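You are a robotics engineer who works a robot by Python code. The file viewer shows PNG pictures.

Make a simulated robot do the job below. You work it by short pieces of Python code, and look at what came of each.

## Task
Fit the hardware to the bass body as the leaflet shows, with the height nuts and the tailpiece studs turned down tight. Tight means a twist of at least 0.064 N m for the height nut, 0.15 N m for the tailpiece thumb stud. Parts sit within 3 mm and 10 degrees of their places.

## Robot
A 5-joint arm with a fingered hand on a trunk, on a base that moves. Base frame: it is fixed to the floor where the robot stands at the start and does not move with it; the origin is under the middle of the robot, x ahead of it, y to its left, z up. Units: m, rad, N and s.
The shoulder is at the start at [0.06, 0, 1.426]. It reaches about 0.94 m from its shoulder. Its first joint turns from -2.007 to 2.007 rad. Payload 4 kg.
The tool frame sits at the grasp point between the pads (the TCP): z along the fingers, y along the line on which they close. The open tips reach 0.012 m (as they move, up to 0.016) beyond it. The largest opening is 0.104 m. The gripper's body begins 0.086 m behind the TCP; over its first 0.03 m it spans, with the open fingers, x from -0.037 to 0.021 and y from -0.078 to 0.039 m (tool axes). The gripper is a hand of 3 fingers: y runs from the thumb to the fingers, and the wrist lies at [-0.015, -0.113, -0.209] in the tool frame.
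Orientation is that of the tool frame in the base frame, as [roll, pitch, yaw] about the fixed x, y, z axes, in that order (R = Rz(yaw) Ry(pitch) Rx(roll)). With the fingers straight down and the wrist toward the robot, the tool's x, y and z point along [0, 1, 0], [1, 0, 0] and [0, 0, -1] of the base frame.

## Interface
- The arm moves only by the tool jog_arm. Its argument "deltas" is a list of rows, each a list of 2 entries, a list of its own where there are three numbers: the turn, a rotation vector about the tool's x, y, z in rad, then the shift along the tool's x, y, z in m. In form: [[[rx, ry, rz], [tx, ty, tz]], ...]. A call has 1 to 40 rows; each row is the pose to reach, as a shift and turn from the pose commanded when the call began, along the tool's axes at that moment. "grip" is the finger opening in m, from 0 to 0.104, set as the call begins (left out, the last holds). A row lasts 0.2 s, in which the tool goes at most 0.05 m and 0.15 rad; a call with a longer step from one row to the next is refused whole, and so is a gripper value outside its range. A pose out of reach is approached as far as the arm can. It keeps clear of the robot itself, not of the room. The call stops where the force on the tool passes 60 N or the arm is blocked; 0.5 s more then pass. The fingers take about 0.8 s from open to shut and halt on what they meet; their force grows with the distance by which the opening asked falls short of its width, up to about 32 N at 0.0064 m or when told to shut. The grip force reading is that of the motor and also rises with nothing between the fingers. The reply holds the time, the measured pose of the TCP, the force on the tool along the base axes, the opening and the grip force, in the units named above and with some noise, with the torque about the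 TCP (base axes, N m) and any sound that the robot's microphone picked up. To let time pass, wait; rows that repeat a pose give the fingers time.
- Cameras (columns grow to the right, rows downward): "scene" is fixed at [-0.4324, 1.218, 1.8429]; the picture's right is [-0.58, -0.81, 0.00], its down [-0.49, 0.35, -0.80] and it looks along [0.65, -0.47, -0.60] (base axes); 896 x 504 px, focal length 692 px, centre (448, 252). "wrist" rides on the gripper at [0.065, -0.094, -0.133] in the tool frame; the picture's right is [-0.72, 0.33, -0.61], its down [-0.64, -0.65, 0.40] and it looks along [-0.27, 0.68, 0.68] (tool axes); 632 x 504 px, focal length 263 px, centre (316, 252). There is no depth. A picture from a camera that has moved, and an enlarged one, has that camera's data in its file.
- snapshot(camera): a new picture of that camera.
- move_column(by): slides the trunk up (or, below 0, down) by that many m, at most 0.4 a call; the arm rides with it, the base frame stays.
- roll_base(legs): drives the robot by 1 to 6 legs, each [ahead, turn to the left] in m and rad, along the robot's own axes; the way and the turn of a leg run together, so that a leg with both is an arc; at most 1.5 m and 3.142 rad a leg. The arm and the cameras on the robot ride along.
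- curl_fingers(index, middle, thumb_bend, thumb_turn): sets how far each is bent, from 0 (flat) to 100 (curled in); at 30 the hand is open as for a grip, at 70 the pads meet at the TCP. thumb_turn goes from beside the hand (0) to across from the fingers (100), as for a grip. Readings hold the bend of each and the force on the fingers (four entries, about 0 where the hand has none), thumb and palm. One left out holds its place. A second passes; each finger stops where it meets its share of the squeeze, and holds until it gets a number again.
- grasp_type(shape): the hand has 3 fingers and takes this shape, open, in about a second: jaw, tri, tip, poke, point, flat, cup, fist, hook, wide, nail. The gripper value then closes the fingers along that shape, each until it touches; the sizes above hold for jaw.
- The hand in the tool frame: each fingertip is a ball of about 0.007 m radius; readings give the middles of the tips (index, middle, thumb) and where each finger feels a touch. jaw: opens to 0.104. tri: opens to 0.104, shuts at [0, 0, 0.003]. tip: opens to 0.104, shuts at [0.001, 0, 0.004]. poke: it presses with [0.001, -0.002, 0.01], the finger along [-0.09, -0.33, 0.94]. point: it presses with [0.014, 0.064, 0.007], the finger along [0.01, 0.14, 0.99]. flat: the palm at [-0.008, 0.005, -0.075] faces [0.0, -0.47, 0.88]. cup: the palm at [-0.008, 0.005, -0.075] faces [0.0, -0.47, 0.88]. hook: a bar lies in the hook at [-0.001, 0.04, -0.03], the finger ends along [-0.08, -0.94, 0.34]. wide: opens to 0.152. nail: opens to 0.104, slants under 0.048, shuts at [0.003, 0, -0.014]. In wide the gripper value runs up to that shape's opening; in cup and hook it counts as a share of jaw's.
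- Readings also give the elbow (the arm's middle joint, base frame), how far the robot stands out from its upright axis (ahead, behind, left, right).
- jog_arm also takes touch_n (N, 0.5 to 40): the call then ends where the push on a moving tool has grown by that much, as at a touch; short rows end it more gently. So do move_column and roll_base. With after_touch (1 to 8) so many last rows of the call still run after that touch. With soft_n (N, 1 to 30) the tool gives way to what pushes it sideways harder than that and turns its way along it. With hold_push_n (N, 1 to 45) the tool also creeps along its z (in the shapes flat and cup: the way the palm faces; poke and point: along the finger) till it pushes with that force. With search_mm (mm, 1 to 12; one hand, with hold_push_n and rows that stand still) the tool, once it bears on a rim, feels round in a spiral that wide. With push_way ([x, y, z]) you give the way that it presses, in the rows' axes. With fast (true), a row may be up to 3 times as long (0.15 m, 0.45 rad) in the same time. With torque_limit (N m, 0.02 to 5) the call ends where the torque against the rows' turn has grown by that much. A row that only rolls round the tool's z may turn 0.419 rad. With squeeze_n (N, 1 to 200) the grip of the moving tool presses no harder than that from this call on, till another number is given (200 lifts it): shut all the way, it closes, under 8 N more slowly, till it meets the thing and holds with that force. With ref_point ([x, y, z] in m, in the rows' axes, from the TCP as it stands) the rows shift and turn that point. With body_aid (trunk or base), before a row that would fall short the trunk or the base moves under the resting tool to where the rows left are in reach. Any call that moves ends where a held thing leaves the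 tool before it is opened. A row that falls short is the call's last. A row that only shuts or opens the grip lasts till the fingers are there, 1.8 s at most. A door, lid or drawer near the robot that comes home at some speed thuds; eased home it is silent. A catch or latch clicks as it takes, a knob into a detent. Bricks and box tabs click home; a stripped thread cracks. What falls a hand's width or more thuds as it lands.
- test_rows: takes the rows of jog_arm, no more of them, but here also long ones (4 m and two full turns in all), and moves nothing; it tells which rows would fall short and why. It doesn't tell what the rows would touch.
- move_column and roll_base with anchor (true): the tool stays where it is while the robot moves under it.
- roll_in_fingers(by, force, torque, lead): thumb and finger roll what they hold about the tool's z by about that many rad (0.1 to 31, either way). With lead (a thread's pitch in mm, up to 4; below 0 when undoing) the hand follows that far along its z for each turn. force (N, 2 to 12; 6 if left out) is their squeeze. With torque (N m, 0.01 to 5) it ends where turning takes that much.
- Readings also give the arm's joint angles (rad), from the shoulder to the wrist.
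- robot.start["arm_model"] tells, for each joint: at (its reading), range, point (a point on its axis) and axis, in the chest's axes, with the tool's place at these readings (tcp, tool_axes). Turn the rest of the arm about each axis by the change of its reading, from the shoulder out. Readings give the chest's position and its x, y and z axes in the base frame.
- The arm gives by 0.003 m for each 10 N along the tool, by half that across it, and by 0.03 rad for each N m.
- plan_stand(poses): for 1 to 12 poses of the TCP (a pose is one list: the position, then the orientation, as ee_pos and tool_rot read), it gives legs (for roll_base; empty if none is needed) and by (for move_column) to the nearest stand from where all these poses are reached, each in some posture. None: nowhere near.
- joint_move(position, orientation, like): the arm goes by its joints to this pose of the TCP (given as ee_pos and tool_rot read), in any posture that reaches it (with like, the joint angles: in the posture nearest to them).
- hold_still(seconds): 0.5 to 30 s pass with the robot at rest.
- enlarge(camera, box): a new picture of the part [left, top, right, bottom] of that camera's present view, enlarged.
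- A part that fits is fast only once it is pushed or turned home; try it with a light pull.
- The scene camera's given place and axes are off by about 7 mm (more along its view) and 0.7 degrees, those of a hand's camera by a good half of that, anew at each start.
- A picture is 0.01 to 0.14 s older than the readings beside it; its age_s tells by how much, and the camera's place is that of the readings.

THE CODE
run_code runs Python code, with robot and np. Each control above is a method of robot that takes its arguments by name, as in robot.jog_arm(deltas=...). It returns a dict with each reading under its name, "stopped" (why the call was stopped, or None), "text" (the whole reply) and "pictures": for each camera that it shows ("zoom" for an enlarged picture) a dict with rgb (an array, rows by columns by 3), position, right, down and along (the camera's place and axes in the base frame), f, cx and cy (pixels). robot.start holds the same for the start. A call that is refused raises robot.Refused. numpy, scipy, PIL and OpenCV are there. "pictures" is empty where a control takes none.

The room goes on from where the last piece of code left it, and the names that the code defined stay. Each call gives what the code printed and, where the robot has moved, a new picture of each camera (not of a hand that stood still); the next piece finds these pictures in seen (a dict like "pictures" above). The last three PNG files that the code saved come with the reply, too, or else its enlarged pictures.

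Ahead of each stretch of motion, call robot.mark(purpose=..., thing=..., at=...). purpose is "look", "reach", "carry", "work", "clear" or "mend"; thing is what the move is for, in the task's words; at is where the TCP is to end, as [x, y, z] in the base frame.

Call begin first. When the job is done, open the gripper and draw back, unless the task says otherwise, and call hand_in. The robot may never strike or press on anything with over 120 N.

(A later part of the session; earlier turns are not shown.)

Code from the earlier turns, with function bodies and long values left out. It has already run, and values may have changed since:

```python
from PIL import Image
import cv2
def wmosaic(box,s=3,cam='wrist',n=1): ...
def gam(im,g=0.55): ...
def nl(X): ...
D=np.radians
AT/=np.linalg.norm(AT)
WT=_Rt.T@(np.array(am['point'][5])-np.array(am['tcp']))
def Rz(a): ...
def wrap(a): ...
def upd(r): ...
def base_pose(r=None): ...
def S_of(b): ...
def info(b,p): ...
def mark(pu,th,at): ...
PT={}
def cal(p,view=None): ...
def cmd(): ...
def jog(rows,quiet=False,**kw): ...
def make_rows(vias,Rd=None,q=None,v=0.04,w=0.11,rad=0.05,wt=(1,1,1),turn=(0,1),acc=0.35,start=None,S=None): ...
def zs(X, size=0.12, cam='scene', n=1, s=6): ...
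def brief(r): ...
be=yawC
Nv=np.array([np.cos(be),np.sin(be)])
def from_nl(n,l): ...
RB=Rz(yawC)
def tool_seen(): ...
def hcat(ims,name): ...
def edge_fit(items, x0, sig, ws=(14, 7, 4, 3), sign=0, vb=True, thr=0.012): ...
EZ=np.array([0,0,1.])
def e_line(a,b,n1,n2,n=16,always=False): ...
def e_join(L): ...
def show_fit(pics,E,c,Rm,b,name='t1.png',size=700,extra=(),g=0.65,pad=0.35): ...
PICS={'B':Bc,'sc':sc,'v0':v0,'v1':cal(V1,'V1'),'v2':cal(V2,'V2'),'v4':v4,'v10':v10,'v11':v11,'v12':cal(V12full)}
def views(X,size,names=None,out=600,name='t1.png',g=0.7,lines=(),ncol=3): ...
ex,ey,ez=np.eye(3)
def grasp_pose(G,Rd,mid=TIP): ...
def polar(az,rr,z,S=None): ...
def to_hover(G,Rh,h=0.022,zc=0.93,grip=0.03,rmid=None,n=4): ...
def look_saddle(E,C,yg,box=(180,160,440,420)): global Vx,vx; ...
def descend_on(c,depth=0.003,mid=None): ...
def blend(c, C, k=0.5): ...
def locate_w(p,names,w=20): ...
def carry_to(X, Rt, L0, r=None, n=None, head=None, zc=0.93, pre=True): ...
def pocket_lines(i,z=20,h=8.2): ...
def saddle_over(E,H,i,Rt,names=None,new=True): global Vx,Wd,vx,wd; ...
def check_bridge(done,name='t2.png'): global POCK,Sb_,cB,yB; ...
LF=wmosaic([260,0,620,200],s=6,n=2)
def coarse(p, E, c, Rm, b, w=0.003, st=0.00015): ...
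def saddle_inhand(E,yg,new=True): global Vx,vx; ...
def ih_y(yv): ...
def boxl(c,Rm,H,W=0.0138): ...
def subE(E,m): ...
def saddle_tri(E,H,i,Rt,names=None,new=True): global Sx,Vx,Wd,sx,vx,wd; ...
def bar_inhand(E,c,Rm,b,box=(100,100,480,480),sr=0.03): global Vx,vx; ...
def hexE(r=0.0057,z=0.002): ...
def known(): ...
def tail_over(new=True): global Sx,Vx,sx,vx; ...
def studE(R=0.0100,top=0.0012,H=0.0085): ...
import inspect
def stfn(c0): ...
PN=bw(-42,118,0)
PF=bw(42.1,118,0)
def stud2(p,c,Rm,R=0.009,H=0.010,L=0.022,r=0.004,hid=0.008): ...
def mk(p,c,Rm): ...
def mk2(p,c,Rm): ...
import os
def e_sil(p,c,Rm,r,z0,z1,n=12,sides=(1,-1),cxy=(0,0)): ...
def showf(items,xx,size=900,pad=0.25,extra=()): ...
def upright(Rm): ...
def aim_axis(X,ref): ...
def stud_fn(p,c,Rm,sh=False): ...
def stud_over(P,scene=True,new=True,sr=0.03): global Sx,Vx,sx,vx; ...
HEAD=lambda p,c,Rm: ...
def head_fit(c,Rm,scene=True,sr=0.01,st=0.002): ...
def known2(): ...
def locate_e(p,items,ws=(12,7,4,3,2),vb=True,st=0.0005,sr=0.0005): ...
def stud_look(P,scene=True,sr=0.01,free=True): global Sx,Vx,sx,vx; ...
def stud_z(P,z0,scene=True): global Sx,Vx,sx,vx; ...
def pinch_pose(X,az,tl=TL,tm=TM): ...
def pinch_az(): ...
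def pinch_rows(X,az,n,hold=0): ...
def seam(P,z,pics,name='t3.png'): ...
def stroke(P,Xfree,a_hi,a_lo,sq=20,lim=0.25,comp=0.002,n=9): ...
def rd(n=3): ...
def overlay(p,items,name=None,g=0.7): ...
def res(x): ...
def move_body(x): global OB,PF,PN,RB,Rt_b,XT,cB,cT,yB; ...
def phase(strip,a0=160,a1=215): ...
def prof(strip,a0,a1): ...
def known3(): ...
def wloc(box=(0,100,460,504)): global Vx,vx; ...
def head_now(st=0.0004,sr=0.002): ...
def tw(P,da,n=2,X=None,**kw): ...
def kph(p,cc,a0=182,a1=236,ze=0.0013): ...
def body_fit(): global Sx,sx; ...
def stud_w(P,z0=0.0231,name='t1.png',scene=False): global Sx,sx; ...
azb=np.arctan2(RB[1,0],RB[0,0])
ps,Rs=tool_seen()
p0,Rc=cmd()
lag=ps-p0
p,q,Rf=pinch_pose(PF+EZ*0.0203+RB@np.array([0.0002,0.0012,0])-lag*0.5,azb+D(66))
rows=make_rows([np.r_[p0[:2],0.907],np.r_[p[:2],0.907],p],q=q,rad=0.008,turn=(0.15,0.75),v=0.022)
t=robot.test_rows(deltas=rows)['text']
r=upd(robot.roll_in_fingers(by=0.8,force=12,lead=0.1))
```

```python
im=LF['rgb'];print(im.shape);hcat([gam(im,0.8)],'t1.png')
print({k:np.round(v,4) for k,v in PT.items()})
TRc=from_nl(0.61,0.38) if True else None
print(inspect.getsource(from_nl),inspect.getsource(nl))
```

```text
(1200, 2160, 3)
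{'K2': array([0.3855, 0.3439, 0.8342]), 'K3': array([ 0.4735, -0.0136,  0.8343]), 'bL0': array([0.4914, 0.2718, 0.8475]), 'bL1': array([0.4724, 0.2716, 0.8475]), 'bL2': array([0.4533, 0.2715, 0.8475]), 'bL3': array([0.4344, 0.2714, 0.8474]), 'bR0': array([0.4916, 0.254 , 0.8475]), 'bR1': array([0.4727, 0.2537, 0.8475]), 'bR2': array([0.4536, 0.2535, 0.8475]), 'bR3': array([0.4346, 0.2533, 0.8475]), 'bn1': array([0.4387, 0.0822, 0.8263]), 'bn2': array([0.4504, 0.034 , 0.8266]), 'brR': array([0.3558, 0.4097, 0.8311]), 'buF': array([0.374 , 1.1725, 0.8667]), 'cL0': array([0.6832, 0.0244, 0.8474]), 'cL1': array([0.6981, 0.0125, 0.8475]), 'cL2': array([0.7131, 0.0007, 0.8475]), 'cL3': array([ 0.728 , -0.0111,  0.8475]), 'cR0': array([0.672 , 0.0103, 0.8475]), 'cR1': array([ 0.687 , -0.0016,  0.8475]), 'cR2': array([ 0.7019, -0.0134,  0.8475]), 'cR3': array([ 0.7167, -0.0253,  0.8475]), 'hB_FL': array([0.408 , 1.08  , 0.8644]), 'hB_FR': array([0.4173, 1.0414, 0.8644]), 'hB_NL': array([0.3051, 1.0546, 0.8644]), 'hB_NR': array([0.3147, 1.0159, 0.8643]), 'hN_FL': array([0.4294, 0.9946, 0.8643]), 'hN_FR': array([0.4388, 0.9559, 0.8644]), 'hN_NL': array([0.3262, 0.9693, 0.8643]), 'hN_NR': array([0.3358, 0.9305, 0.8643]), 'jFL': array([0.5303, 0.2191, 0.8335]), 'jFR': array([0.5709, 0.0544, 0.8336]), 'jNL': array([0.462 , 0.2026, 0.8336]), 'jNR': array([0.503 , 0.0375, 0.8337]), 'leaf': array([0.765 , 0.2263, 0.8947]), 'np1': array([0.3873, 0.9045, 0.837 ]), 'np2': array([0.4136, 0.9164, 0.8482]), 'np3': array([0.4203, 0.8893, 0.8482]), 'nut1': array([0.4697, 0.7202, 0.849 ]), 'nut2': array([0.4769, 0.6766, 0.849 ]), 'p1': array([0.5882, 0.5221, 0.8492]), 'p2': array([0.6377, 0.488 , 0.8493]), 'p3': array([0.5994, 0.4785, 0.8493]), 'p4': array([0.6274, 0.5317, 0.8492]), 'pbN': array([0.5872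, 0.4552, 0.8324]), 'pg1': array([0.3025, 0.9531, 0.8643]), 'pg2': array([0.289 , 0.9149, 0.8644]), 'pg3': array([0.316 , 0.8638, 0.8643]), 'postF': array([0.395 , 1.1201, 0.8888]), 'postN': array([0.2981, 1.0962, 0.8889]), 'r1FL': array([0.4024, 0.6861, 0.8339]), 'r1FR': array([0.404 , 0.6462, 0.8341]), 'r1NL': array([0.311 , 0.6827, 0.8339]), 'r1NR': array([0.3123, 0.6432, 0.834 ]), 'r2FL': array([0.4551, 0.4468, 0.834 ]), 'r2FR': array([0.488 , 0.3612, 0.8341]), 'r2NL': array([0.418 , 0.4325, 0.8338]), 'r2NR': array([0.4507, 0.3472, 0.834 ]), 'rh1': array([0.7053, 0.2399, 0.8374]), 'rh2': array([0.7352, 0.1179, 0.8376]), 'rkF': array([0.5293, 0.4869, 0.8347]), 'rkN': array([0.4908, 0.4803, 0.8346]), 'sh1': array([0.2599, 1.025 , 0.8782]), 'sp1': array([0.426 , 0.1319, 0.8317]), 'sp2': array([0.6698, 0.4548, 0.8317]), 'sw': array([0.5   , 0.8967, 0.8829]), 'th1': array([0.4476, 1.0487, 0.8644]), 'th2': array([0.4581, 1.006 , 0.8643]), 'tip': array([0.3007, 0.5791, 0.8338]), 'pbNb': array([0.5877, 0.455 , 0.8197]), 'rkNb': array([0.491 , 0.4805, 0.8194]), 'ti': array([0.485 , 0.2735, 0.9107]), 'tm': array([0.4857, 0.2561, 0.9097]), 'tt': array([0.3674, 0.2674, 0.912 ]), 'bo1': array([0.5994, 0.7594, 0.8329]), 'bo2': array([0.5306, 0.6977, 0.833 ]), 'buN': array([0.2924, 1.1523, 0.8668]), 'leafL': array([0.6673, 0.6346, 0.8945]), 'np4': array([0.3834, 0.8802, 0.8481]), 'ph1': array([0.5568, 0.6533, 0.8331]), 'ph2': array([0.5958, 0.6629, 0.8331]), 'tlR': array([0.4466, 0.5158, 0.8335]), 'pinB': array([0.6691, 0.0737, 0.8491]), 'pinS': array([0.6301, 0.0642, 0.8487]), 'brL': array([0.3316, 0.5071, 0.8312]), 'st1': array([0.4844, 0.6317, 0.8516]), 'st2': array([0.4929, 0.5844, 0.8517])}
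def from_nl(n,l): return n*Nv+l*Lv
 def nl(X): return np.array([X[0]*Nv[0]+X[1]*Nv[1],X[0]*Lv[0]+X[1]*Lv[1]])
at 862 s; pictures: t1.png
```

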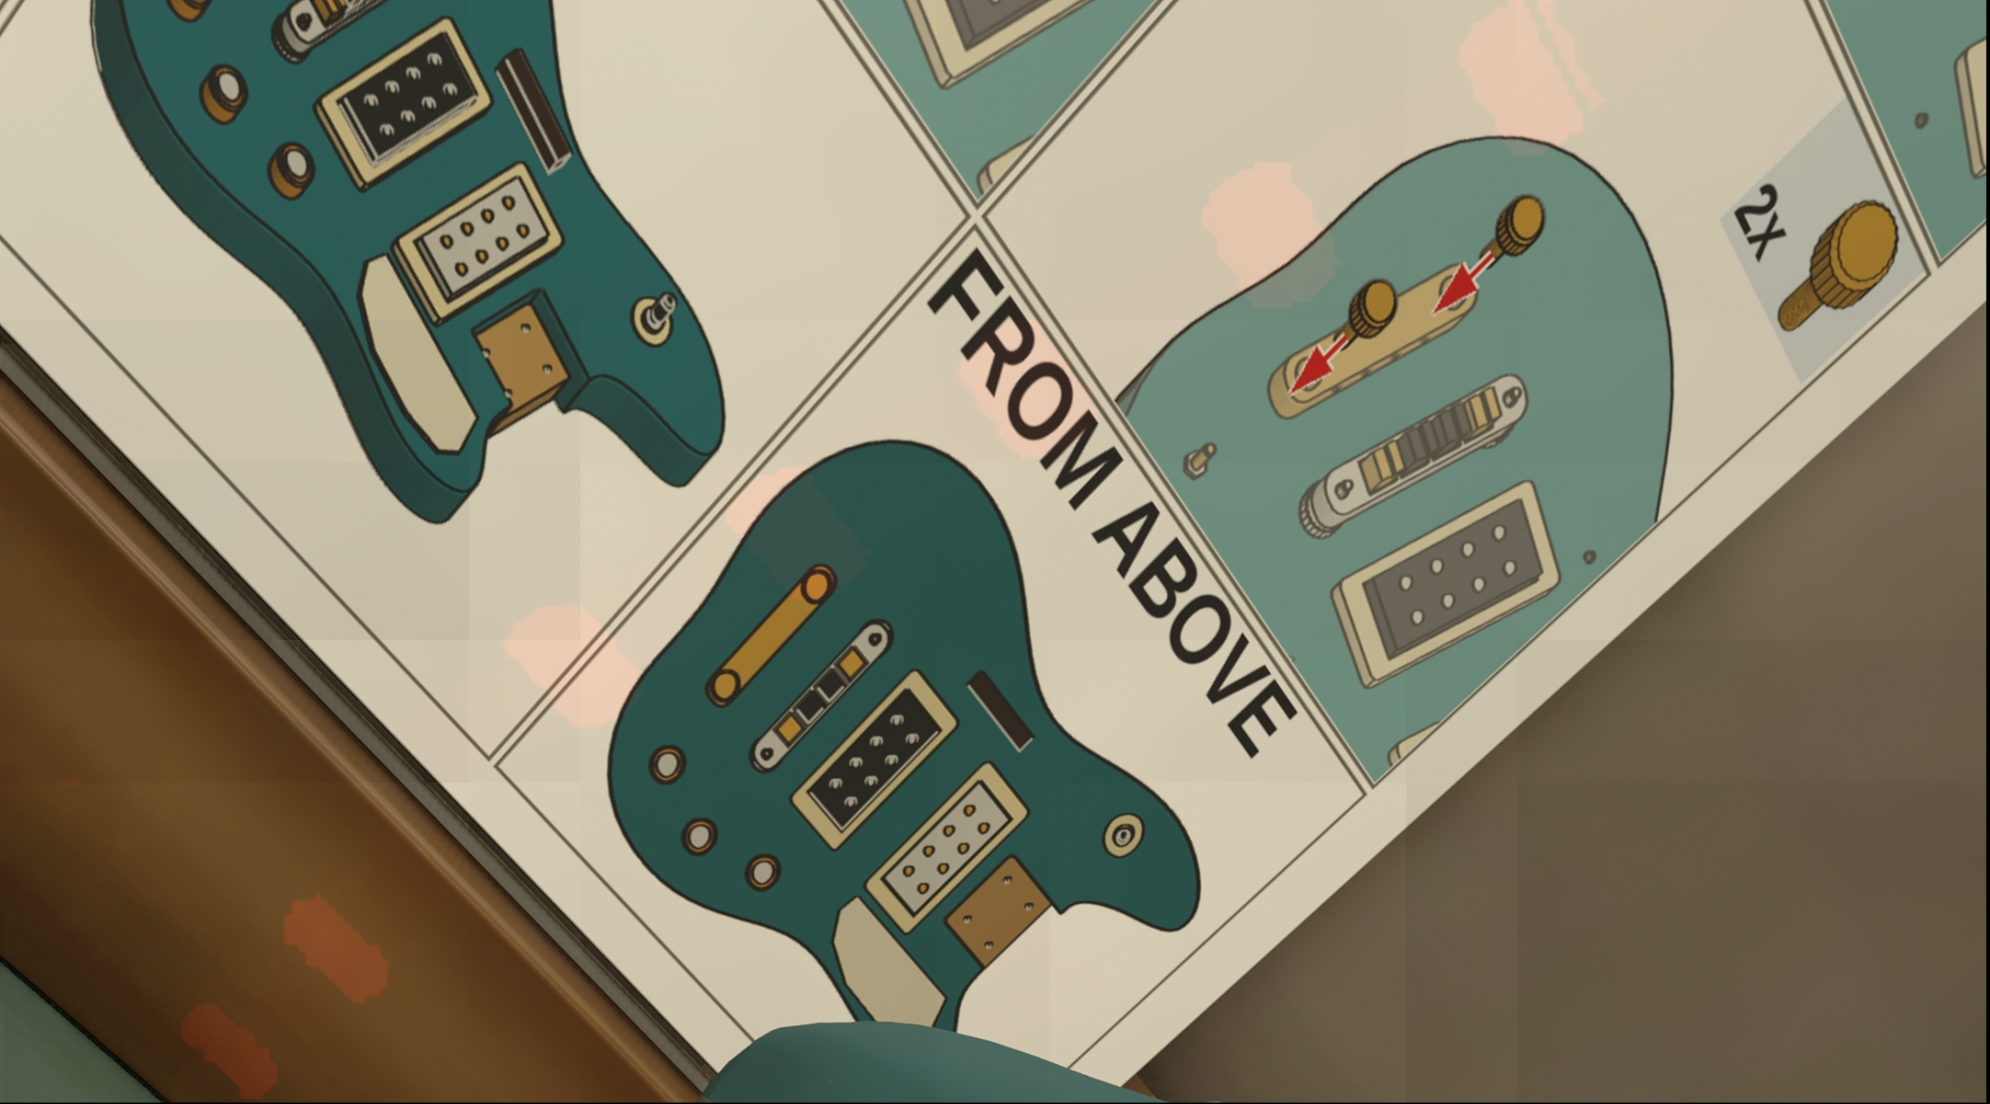

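```python
A_=wmosaic([365,195,445,265],s=6,cam='scene',n=4)
hcat([cv2.resize(gam(A_['rgb'],0.9),None,fx=3,fy=3,interpolation=cv2.INTER_CUBIC)],'t1.png')
TRc=from_nl(0.612,0.378)+EZ*0.843
PICS['S9']=cal(zs(TRc,0.14,n=4))
views(TRc,0.05,out=650,name='t2.png',ncol=3)
```

```text
Traceback (most recent call last):
  File "code257", line 3, in <module>
    TRc=from_nl(0.612,0.378)+EZ*0.843
        ~~~~~~~~~~~~~~~~~~~~^~~~~~~~~
ValueError: operands could not be broadcast together with shapes (2,) (3,)
at 862 s; pictures: t1.png
```

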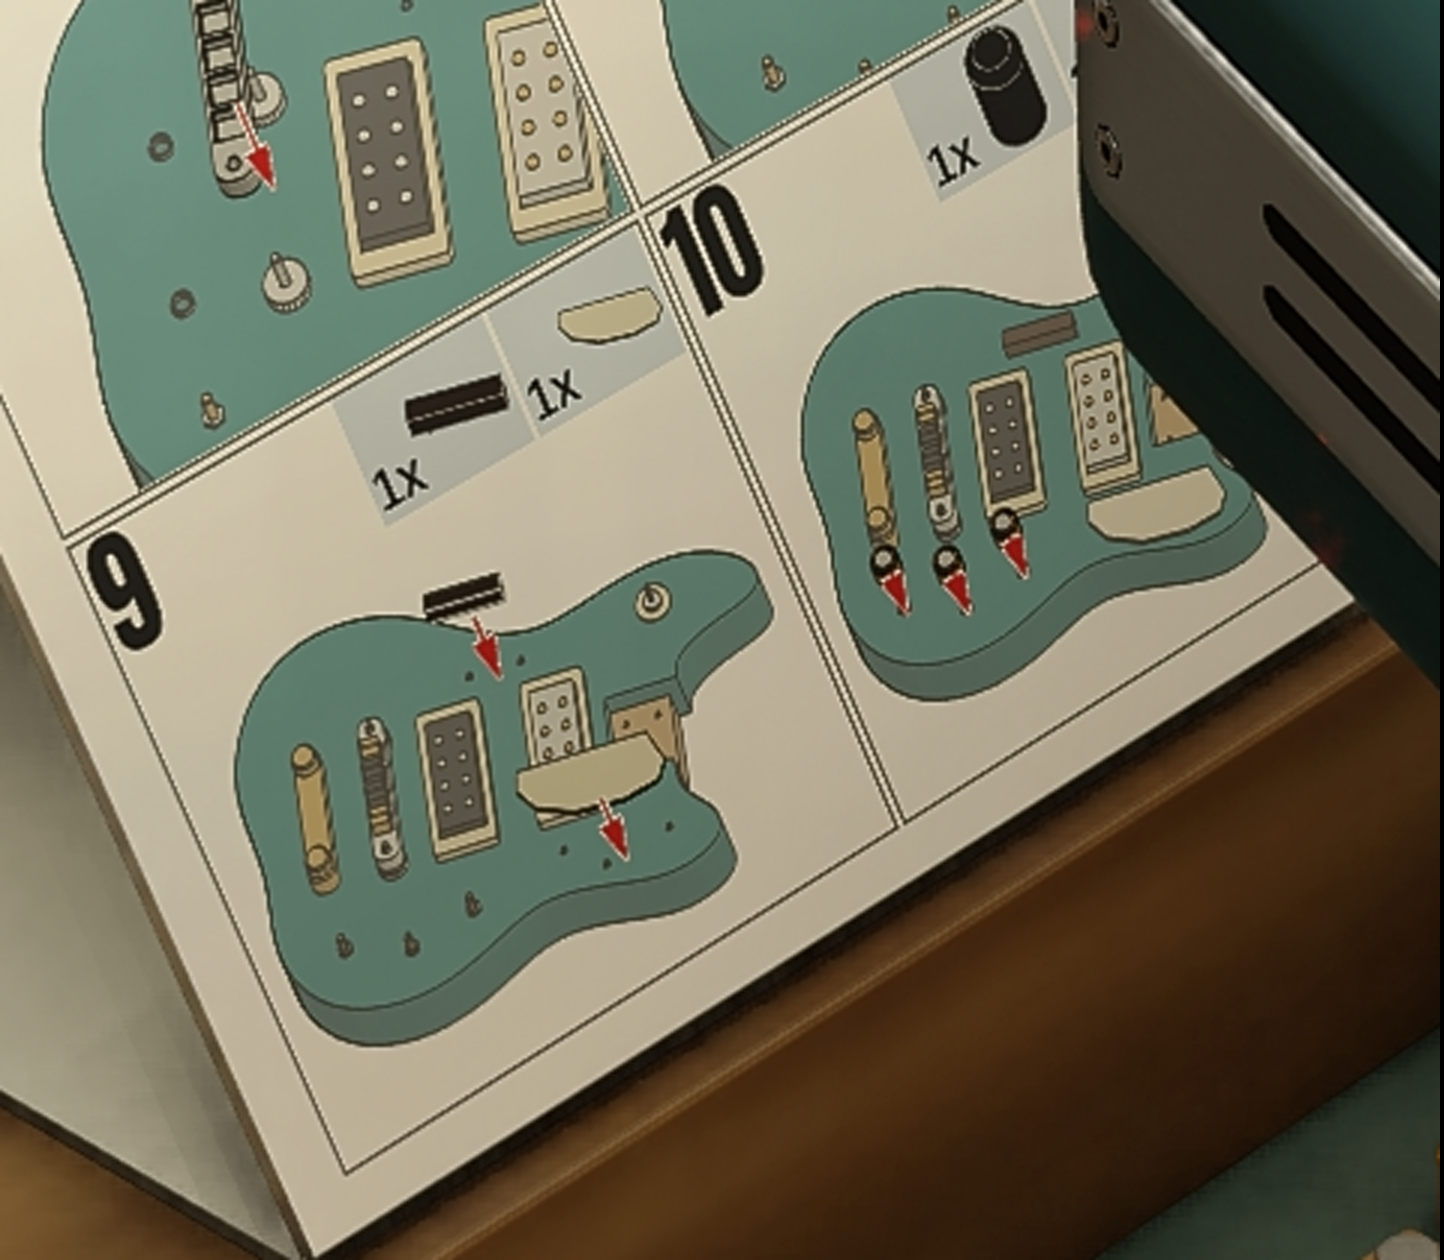

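```python
TRc=np.r_[from_nl(0.612,0.378),0.843]
PICS['S9']=cal(zs(TRc,0.14,n=4))
views(TRc,0.05,out=650,name='t2.png',ncol=3)
```

```text
['B', 'sc', 'v0', 'v2', 'v4', 'v10', 'v11', 'v12', 'A', 'v14', 'S9']
at 862 s; pictures: none, as the robot has not moved
```

```python
views(TRc,0.045,names=['B','v0','v2','v4','v10','v11','v12','v14','S9'],out=640,name='t2.png',ncol=3)
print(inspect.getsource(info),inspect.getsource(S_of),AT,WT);b=base_pose();print(nl(b),np.degrees(wrap(b[2]-be)))
```

```text
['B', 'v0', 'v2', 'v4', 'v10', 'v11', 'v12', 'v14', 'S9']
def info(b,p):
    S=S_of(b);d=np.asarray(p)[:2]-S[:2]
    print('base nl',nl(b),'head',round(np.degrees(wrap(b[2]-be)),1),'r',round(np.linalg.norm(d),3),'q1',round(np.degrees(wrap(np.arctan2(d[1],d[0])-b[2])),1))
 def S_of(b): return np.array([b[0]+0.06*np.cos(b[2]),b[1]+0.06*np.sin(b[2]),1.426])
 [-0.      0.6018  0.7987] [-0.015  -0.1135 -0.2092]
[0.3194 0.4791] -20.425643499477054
at 862 s; pictures: t2.png
```

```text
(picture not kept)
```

```python
def boxE(Lh,Wh,H,m=0.002,n=16):
    E=[]
    for s in(1,-1):
        for z,nz in((0,ez),(-H,-ez)):
            E.append(e_line([-(Lh-m),s*Wh,z],[Lh-m,s*Wh,z],s*ey,nz,n));E.append(e_line([s*Lh,-(Wh-m),z],[s*Lh,Wh-m,z],s*ex,nz,6))
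        for t in(1,-1): E.append(e_line([s*Lh,t*Wh,-m],[s*Lh,t*Wh,-H+m],s*ex,t*ey,5))
    return e_join(E)
c0=np.r_[from_nl(0.613,0.378),0.8455];y0=be+D(86)
pk=[PICS[k] for k in('S9','B','v4','v14','v11','v2')]
fn=lambda x:(boxE(0.032+x[4],0.006+x[5],0.011+x[6]),c0+x[:3],Rz(y0+x[3]),0.0018+x[7])
def fnk(i):
    def g(x):
        E,c,Rm,b=fn(x);p=pk[i]
        return E,c+(x[8+2*i]*np.array(p['right'])+x[9+2*i]*np.array(p['down'])),Rm,b
    return g
it=[(p,fnk(i)) for i,p in enumerate(pk)]
xx=edge_fit(it,np.zeros(8+2*len(pk)),np.r_[[0.004]*3,0.08,[0.003]*3,0.0005,[0.0002]*4,[0.0004]*8],ws=(24,16,10,6,4,3));print(np.round(xx*1000,2))
showf(it[:4],xx,size=480,pad=0.12)
E,cR,RmR,bR=fn(xx);print(cR,nl(cR),np.degrees(y0+xx[3]-be))
```

```text
edge fit n 247 inl 187 med 0.22 sd [0.37 0.28 0.54 1.29 0.12 0.04 0.43 0.4  0.18 0.35 0.18 0.35 0.4  0.29 0.33 0.32 0.27 0.41 0.55 0.52]
[ 5.03  4.03 -1.65 -2.36  0.83  0.62  5.38  3.36  0.03  1.21 -0.02  0.11  0.3   2.23  0.07 -2.23  5.38  3.75  0.15 -0.21]
[0.509  0.5185 0.8439] [0.6189 0.3807] 85.86487472358327
at 862 s; pictures: t1.png
```

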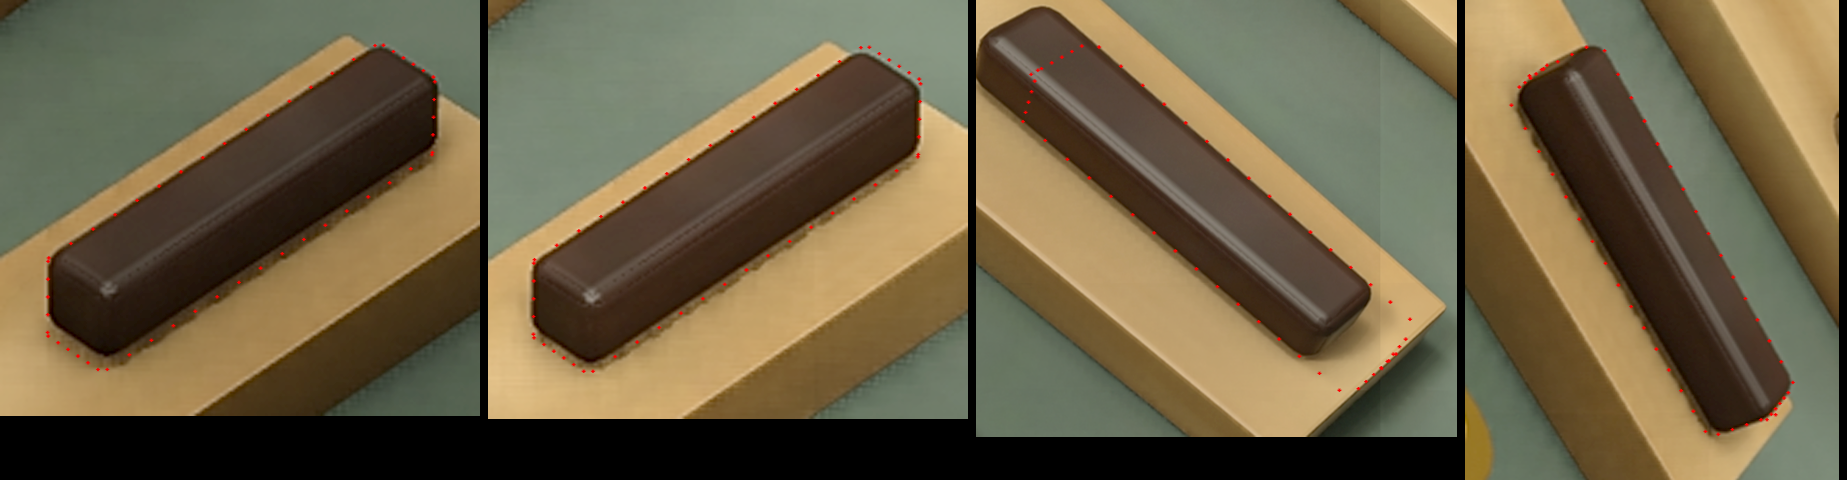

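```python
c0=np.r_[from_nl(0.6165,0.3835),0.8465];y0=be+D(86)
fn=lambda x:(boxE(0.032+x[4],0.006+x[5],0.012+x[6]),c0+x[:3],Rz(y0+x[3]),0.002)
it=[(p,fn) for p in pk]
xx=edge_fit(it,np.zeros(7),np.r_[[0.004]*3,0.08,[0.003]*3],ws=(30,20,14,8,5,3),sign=1);print(np.round(xx*1000,2))
showf(it[:1]+it[2:5],xx,size=480,pad=0.12)
E,cR,RmR,bR=fn(xx);print(cR,nl(cR),np.degrees(y0+xx[3]-be))
```

```text
edge fit n 228 inl 148 med 0.53 sd [0.04 0.05 0.08 1.42 0.05 0.04 0.13]
[-3.36  1.86  1.01 -2.05 -0.4   0.92 -0.05]
[0.5027 0.5225 0.8475] [0.6137 0.3861] 85.88256438345431
at 862 s; pictures: t1.png
```

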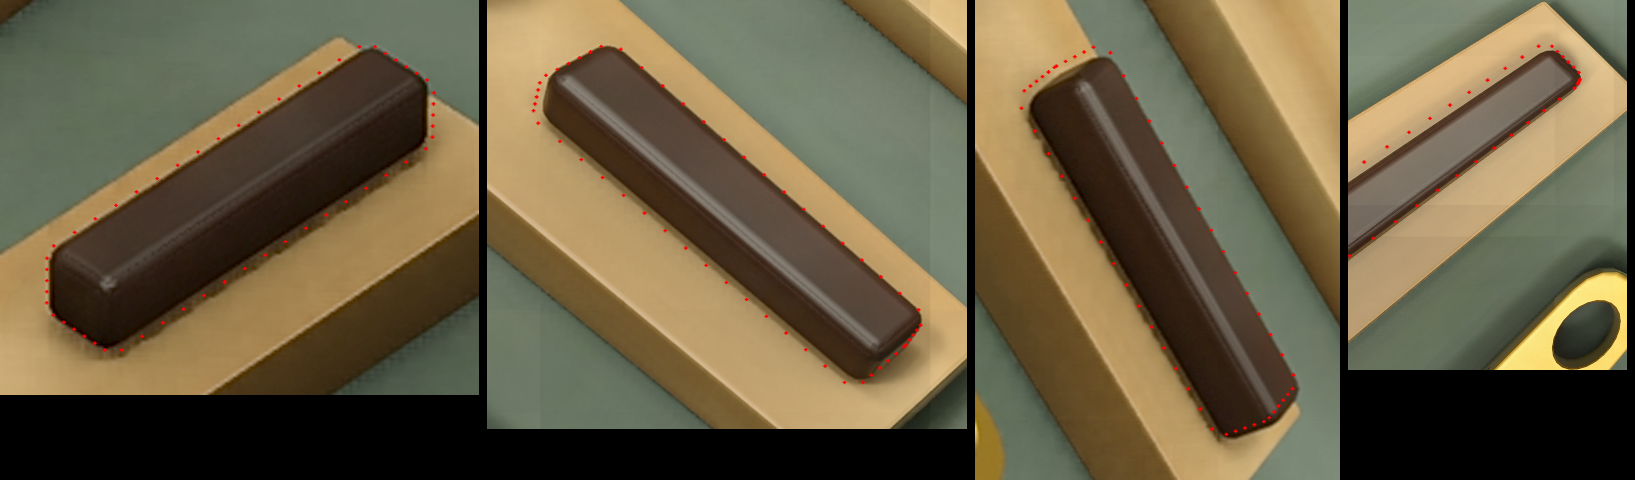

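```python
S9=PICS['S9']
fn=lambda x:(boxE(0.030+x[3],0.006+x[4],0.012+x[5]),np.r_[cR[:2]+x[:2],0.8346+0.012+x[5]],Rz(y0+x[2]),0.002)
xx=edge_fit([(S9,fn)],np.zeros(6),np.r_[[0.003]*2,0.05,[0.002]*3],ws=(6,4,3,2),sign=1);print(np.round(xx*1000,2))
E,cR,RmR,bR=fn(xx);print(cR,nl(cR),np.degrees(y0+xx[2]-be));yR=y0+xx[2]
ims=[]
for p in (S9,PICS['v4']):
    c_=coarse(p,E,cR,RmR,bR,w=0.003);print(np.round((c_-cR)*1000,1));show_fit([p],E,c_,RmR,bR,name='t2.png',size=900,pad=0.1);ims.append(np.array(Image.open('t2.png')))
os.remove('t2.png');hcat(ims,'t1.png')
```

```text
edge fit n 47 inl 47 med 0.12 sd [0.22 0.25 5.07 0.18 0.17 0.42]
[-0.11 -0.61 -7.84  1.62  1.13  0.19]
[0.5026 0.5219 0.8468] [0.6134 0.3855] 85.55100943961891
[0. 0. 0.]
[0.2 0.7 0.3]
at 862 s; pictures: t1.png
```

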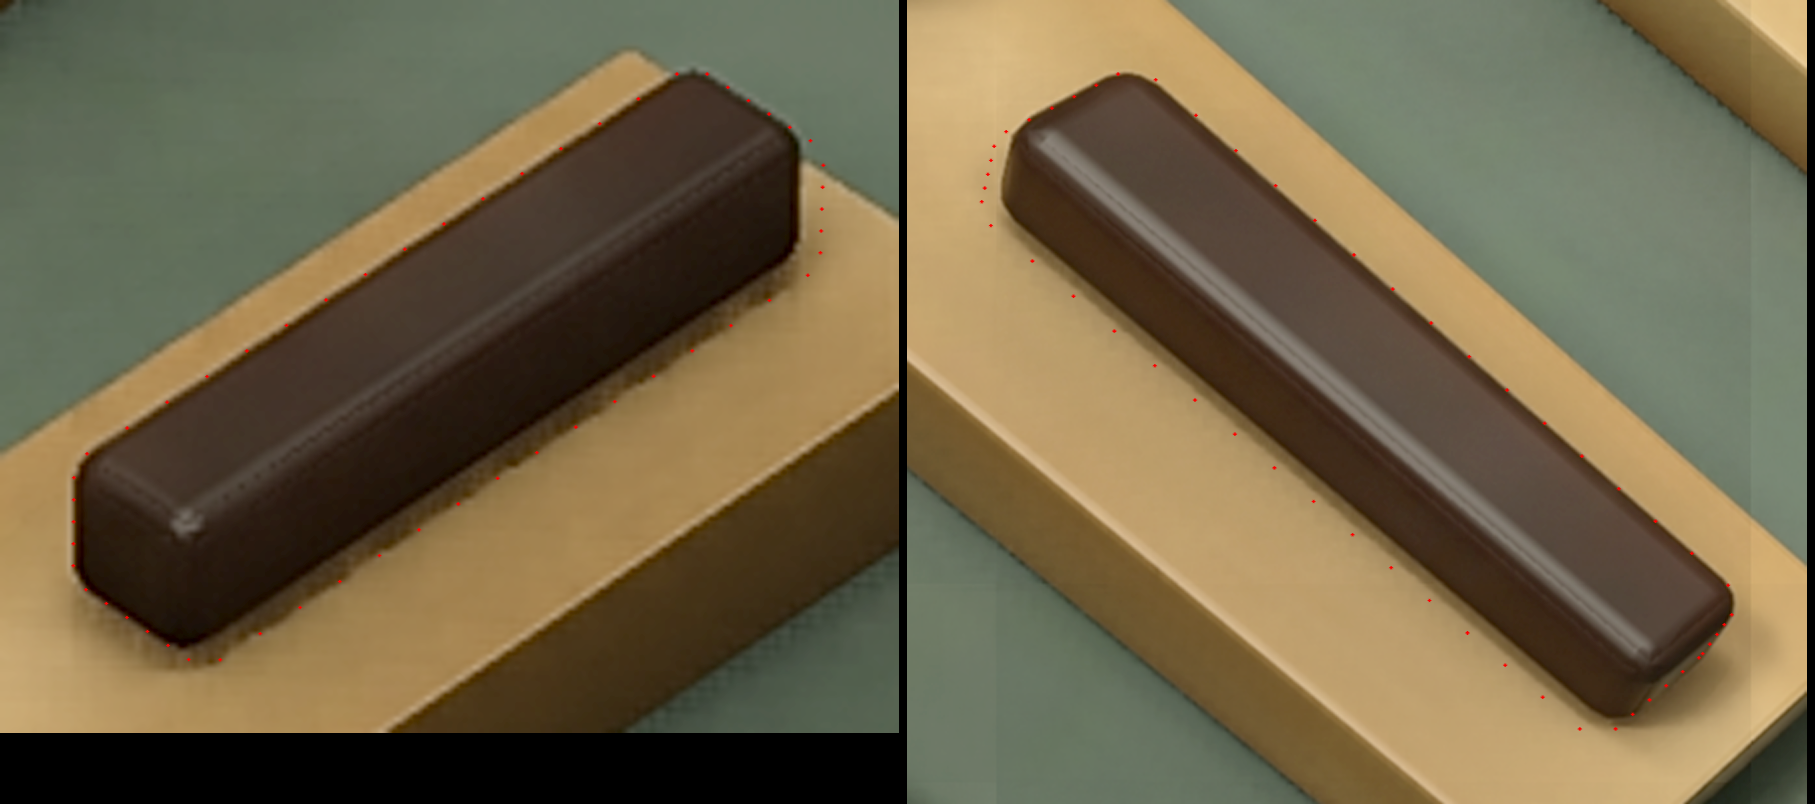

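```python
c0=cR+np.r_[Nv,0]*0.0011
fn=lambda x:(boxE(0.031+x[3],0.006+x[4],0.012+x[5]),np.r_[c0[:2]+x[:2],0.8346+0.012+x[5]],Rz(yR+x[2]),0.002)
xx=edge_fit([(S9,fn)],np.zeros(6),np.r_[[0.002]*2,0.05,[0.001]*3],ws=(3,2,2),sign=1);print(np.round(xx*1000,2))
E,cR,RmR,bR=fn(xx);yR=yR+xx[2];print(cR,nl(cR),np.degrees(yR-be))
ims=[]
for p in (S9,PICS['v4']):
    c_=coarse(p,E,cR,RmR,bR,w=0.002);print(np.round((c_-cR)*1000,1));show_fit([p],E,c_,RmR,bR,name='t2.png',size=900,pad=0.1);ims.append(np.array(Image.open('t2.png')))
os.remove('t2.png');hcat(ims,'t1.png')
```

```text
edge fit n 54 inl 54 med 0.09 sd [0.17 0.16 4.69 0.14 0.13 0.31]
[-0.01 -0.08  0.48  0.63  0.05  0.2 ]
[0.5036 0.5221 0.8468] [0.6145 0.3855] 85.57864697621507
[-0.   0.1 -0.1]
[-0.   0.8  0.3]
at 862 s; pictures: t1.png
```

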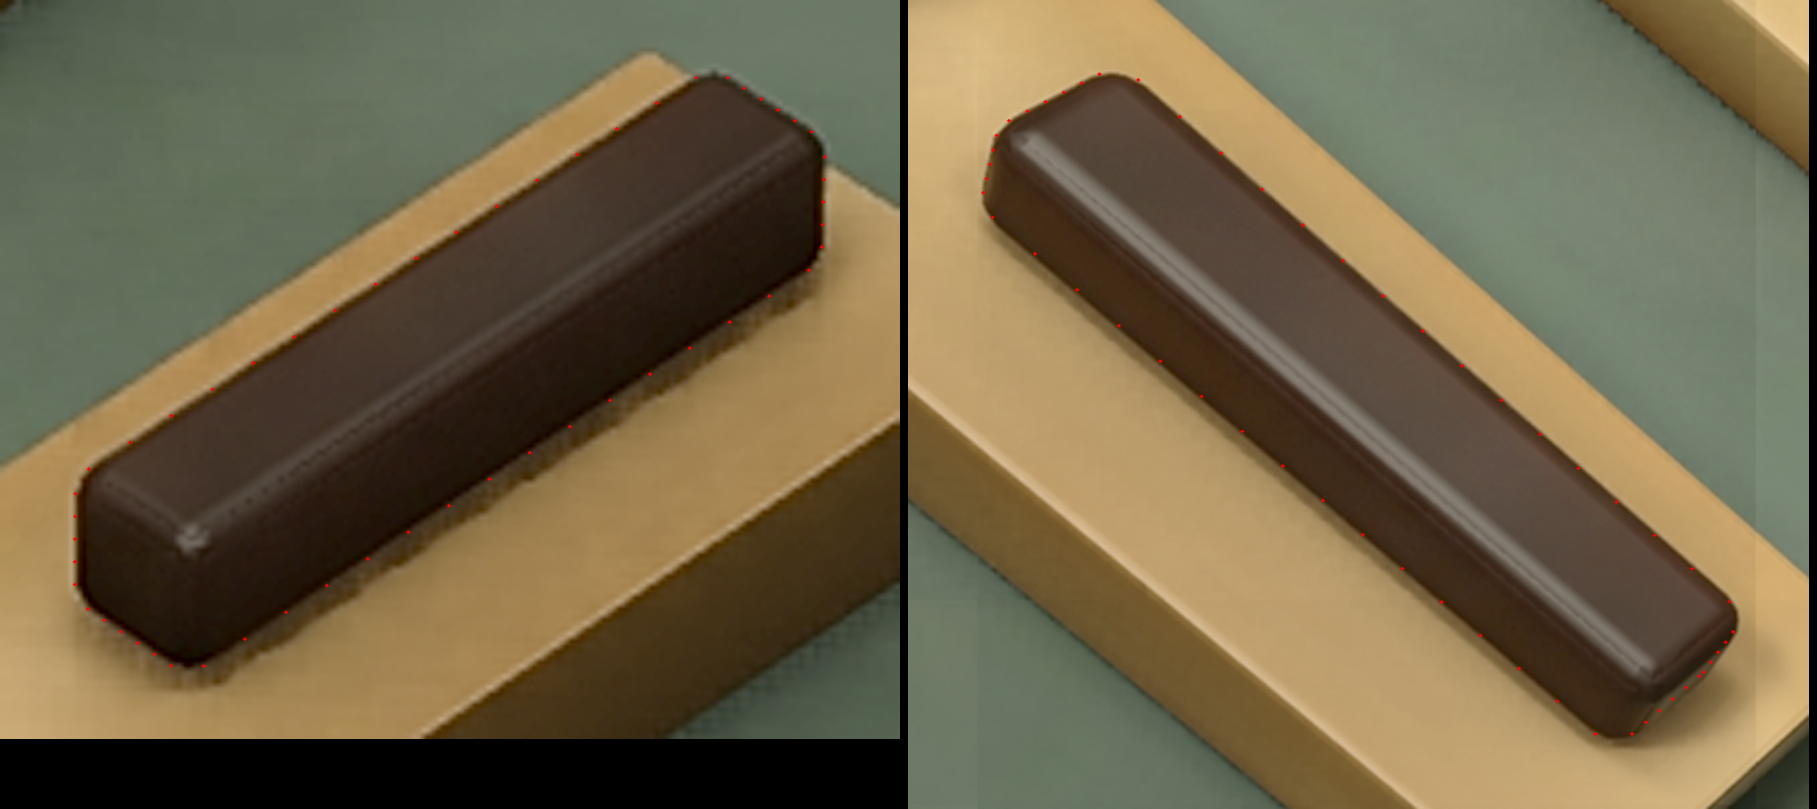

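```python
REST=boxE(0.0318,0.006,0.012)
PGc=np.r_[from_nl(0.64,0.0),0.828]
views(PGc,0.085,names=['A','v15','v16','v13','v11','c8','v2','Va','v1','v4b'],out=660,name='t2.png',ncol=3)
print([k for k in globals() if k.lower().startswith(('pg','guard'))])
```

```text
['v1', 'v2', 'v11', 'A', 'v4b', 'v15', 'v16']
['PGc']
at 862 s; pictures: t2.png
```

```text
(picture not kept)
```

```python
print(PGc, nl(PGc))
views(PGc,0.09,['A','v15','v4b','v11','v1','v16'],out=640,name='t1.png',ncol=3)
im=LF['rgb'] if isinstance(LF,dict) else LF
print(im.shape); hcat([im],'t2.png')
sc=robot.snapshot(camera='scene')['pictures']['scene'];Image.fromarray(cv2.resize(sc['rgb'],None,fx=2,fy=2,interpolation=cv2.INTER_CUBIC)).save('t3.png')
```

```text
[0.6212 0.1541 0.828 ] [0.64 0.  ]
['v1', 'v11', 'A', 'v4b', 'v15', 'v16']
(1200, 2160, 3)
at 862 s; pictures: t1.png, t2.png, t3.png
```

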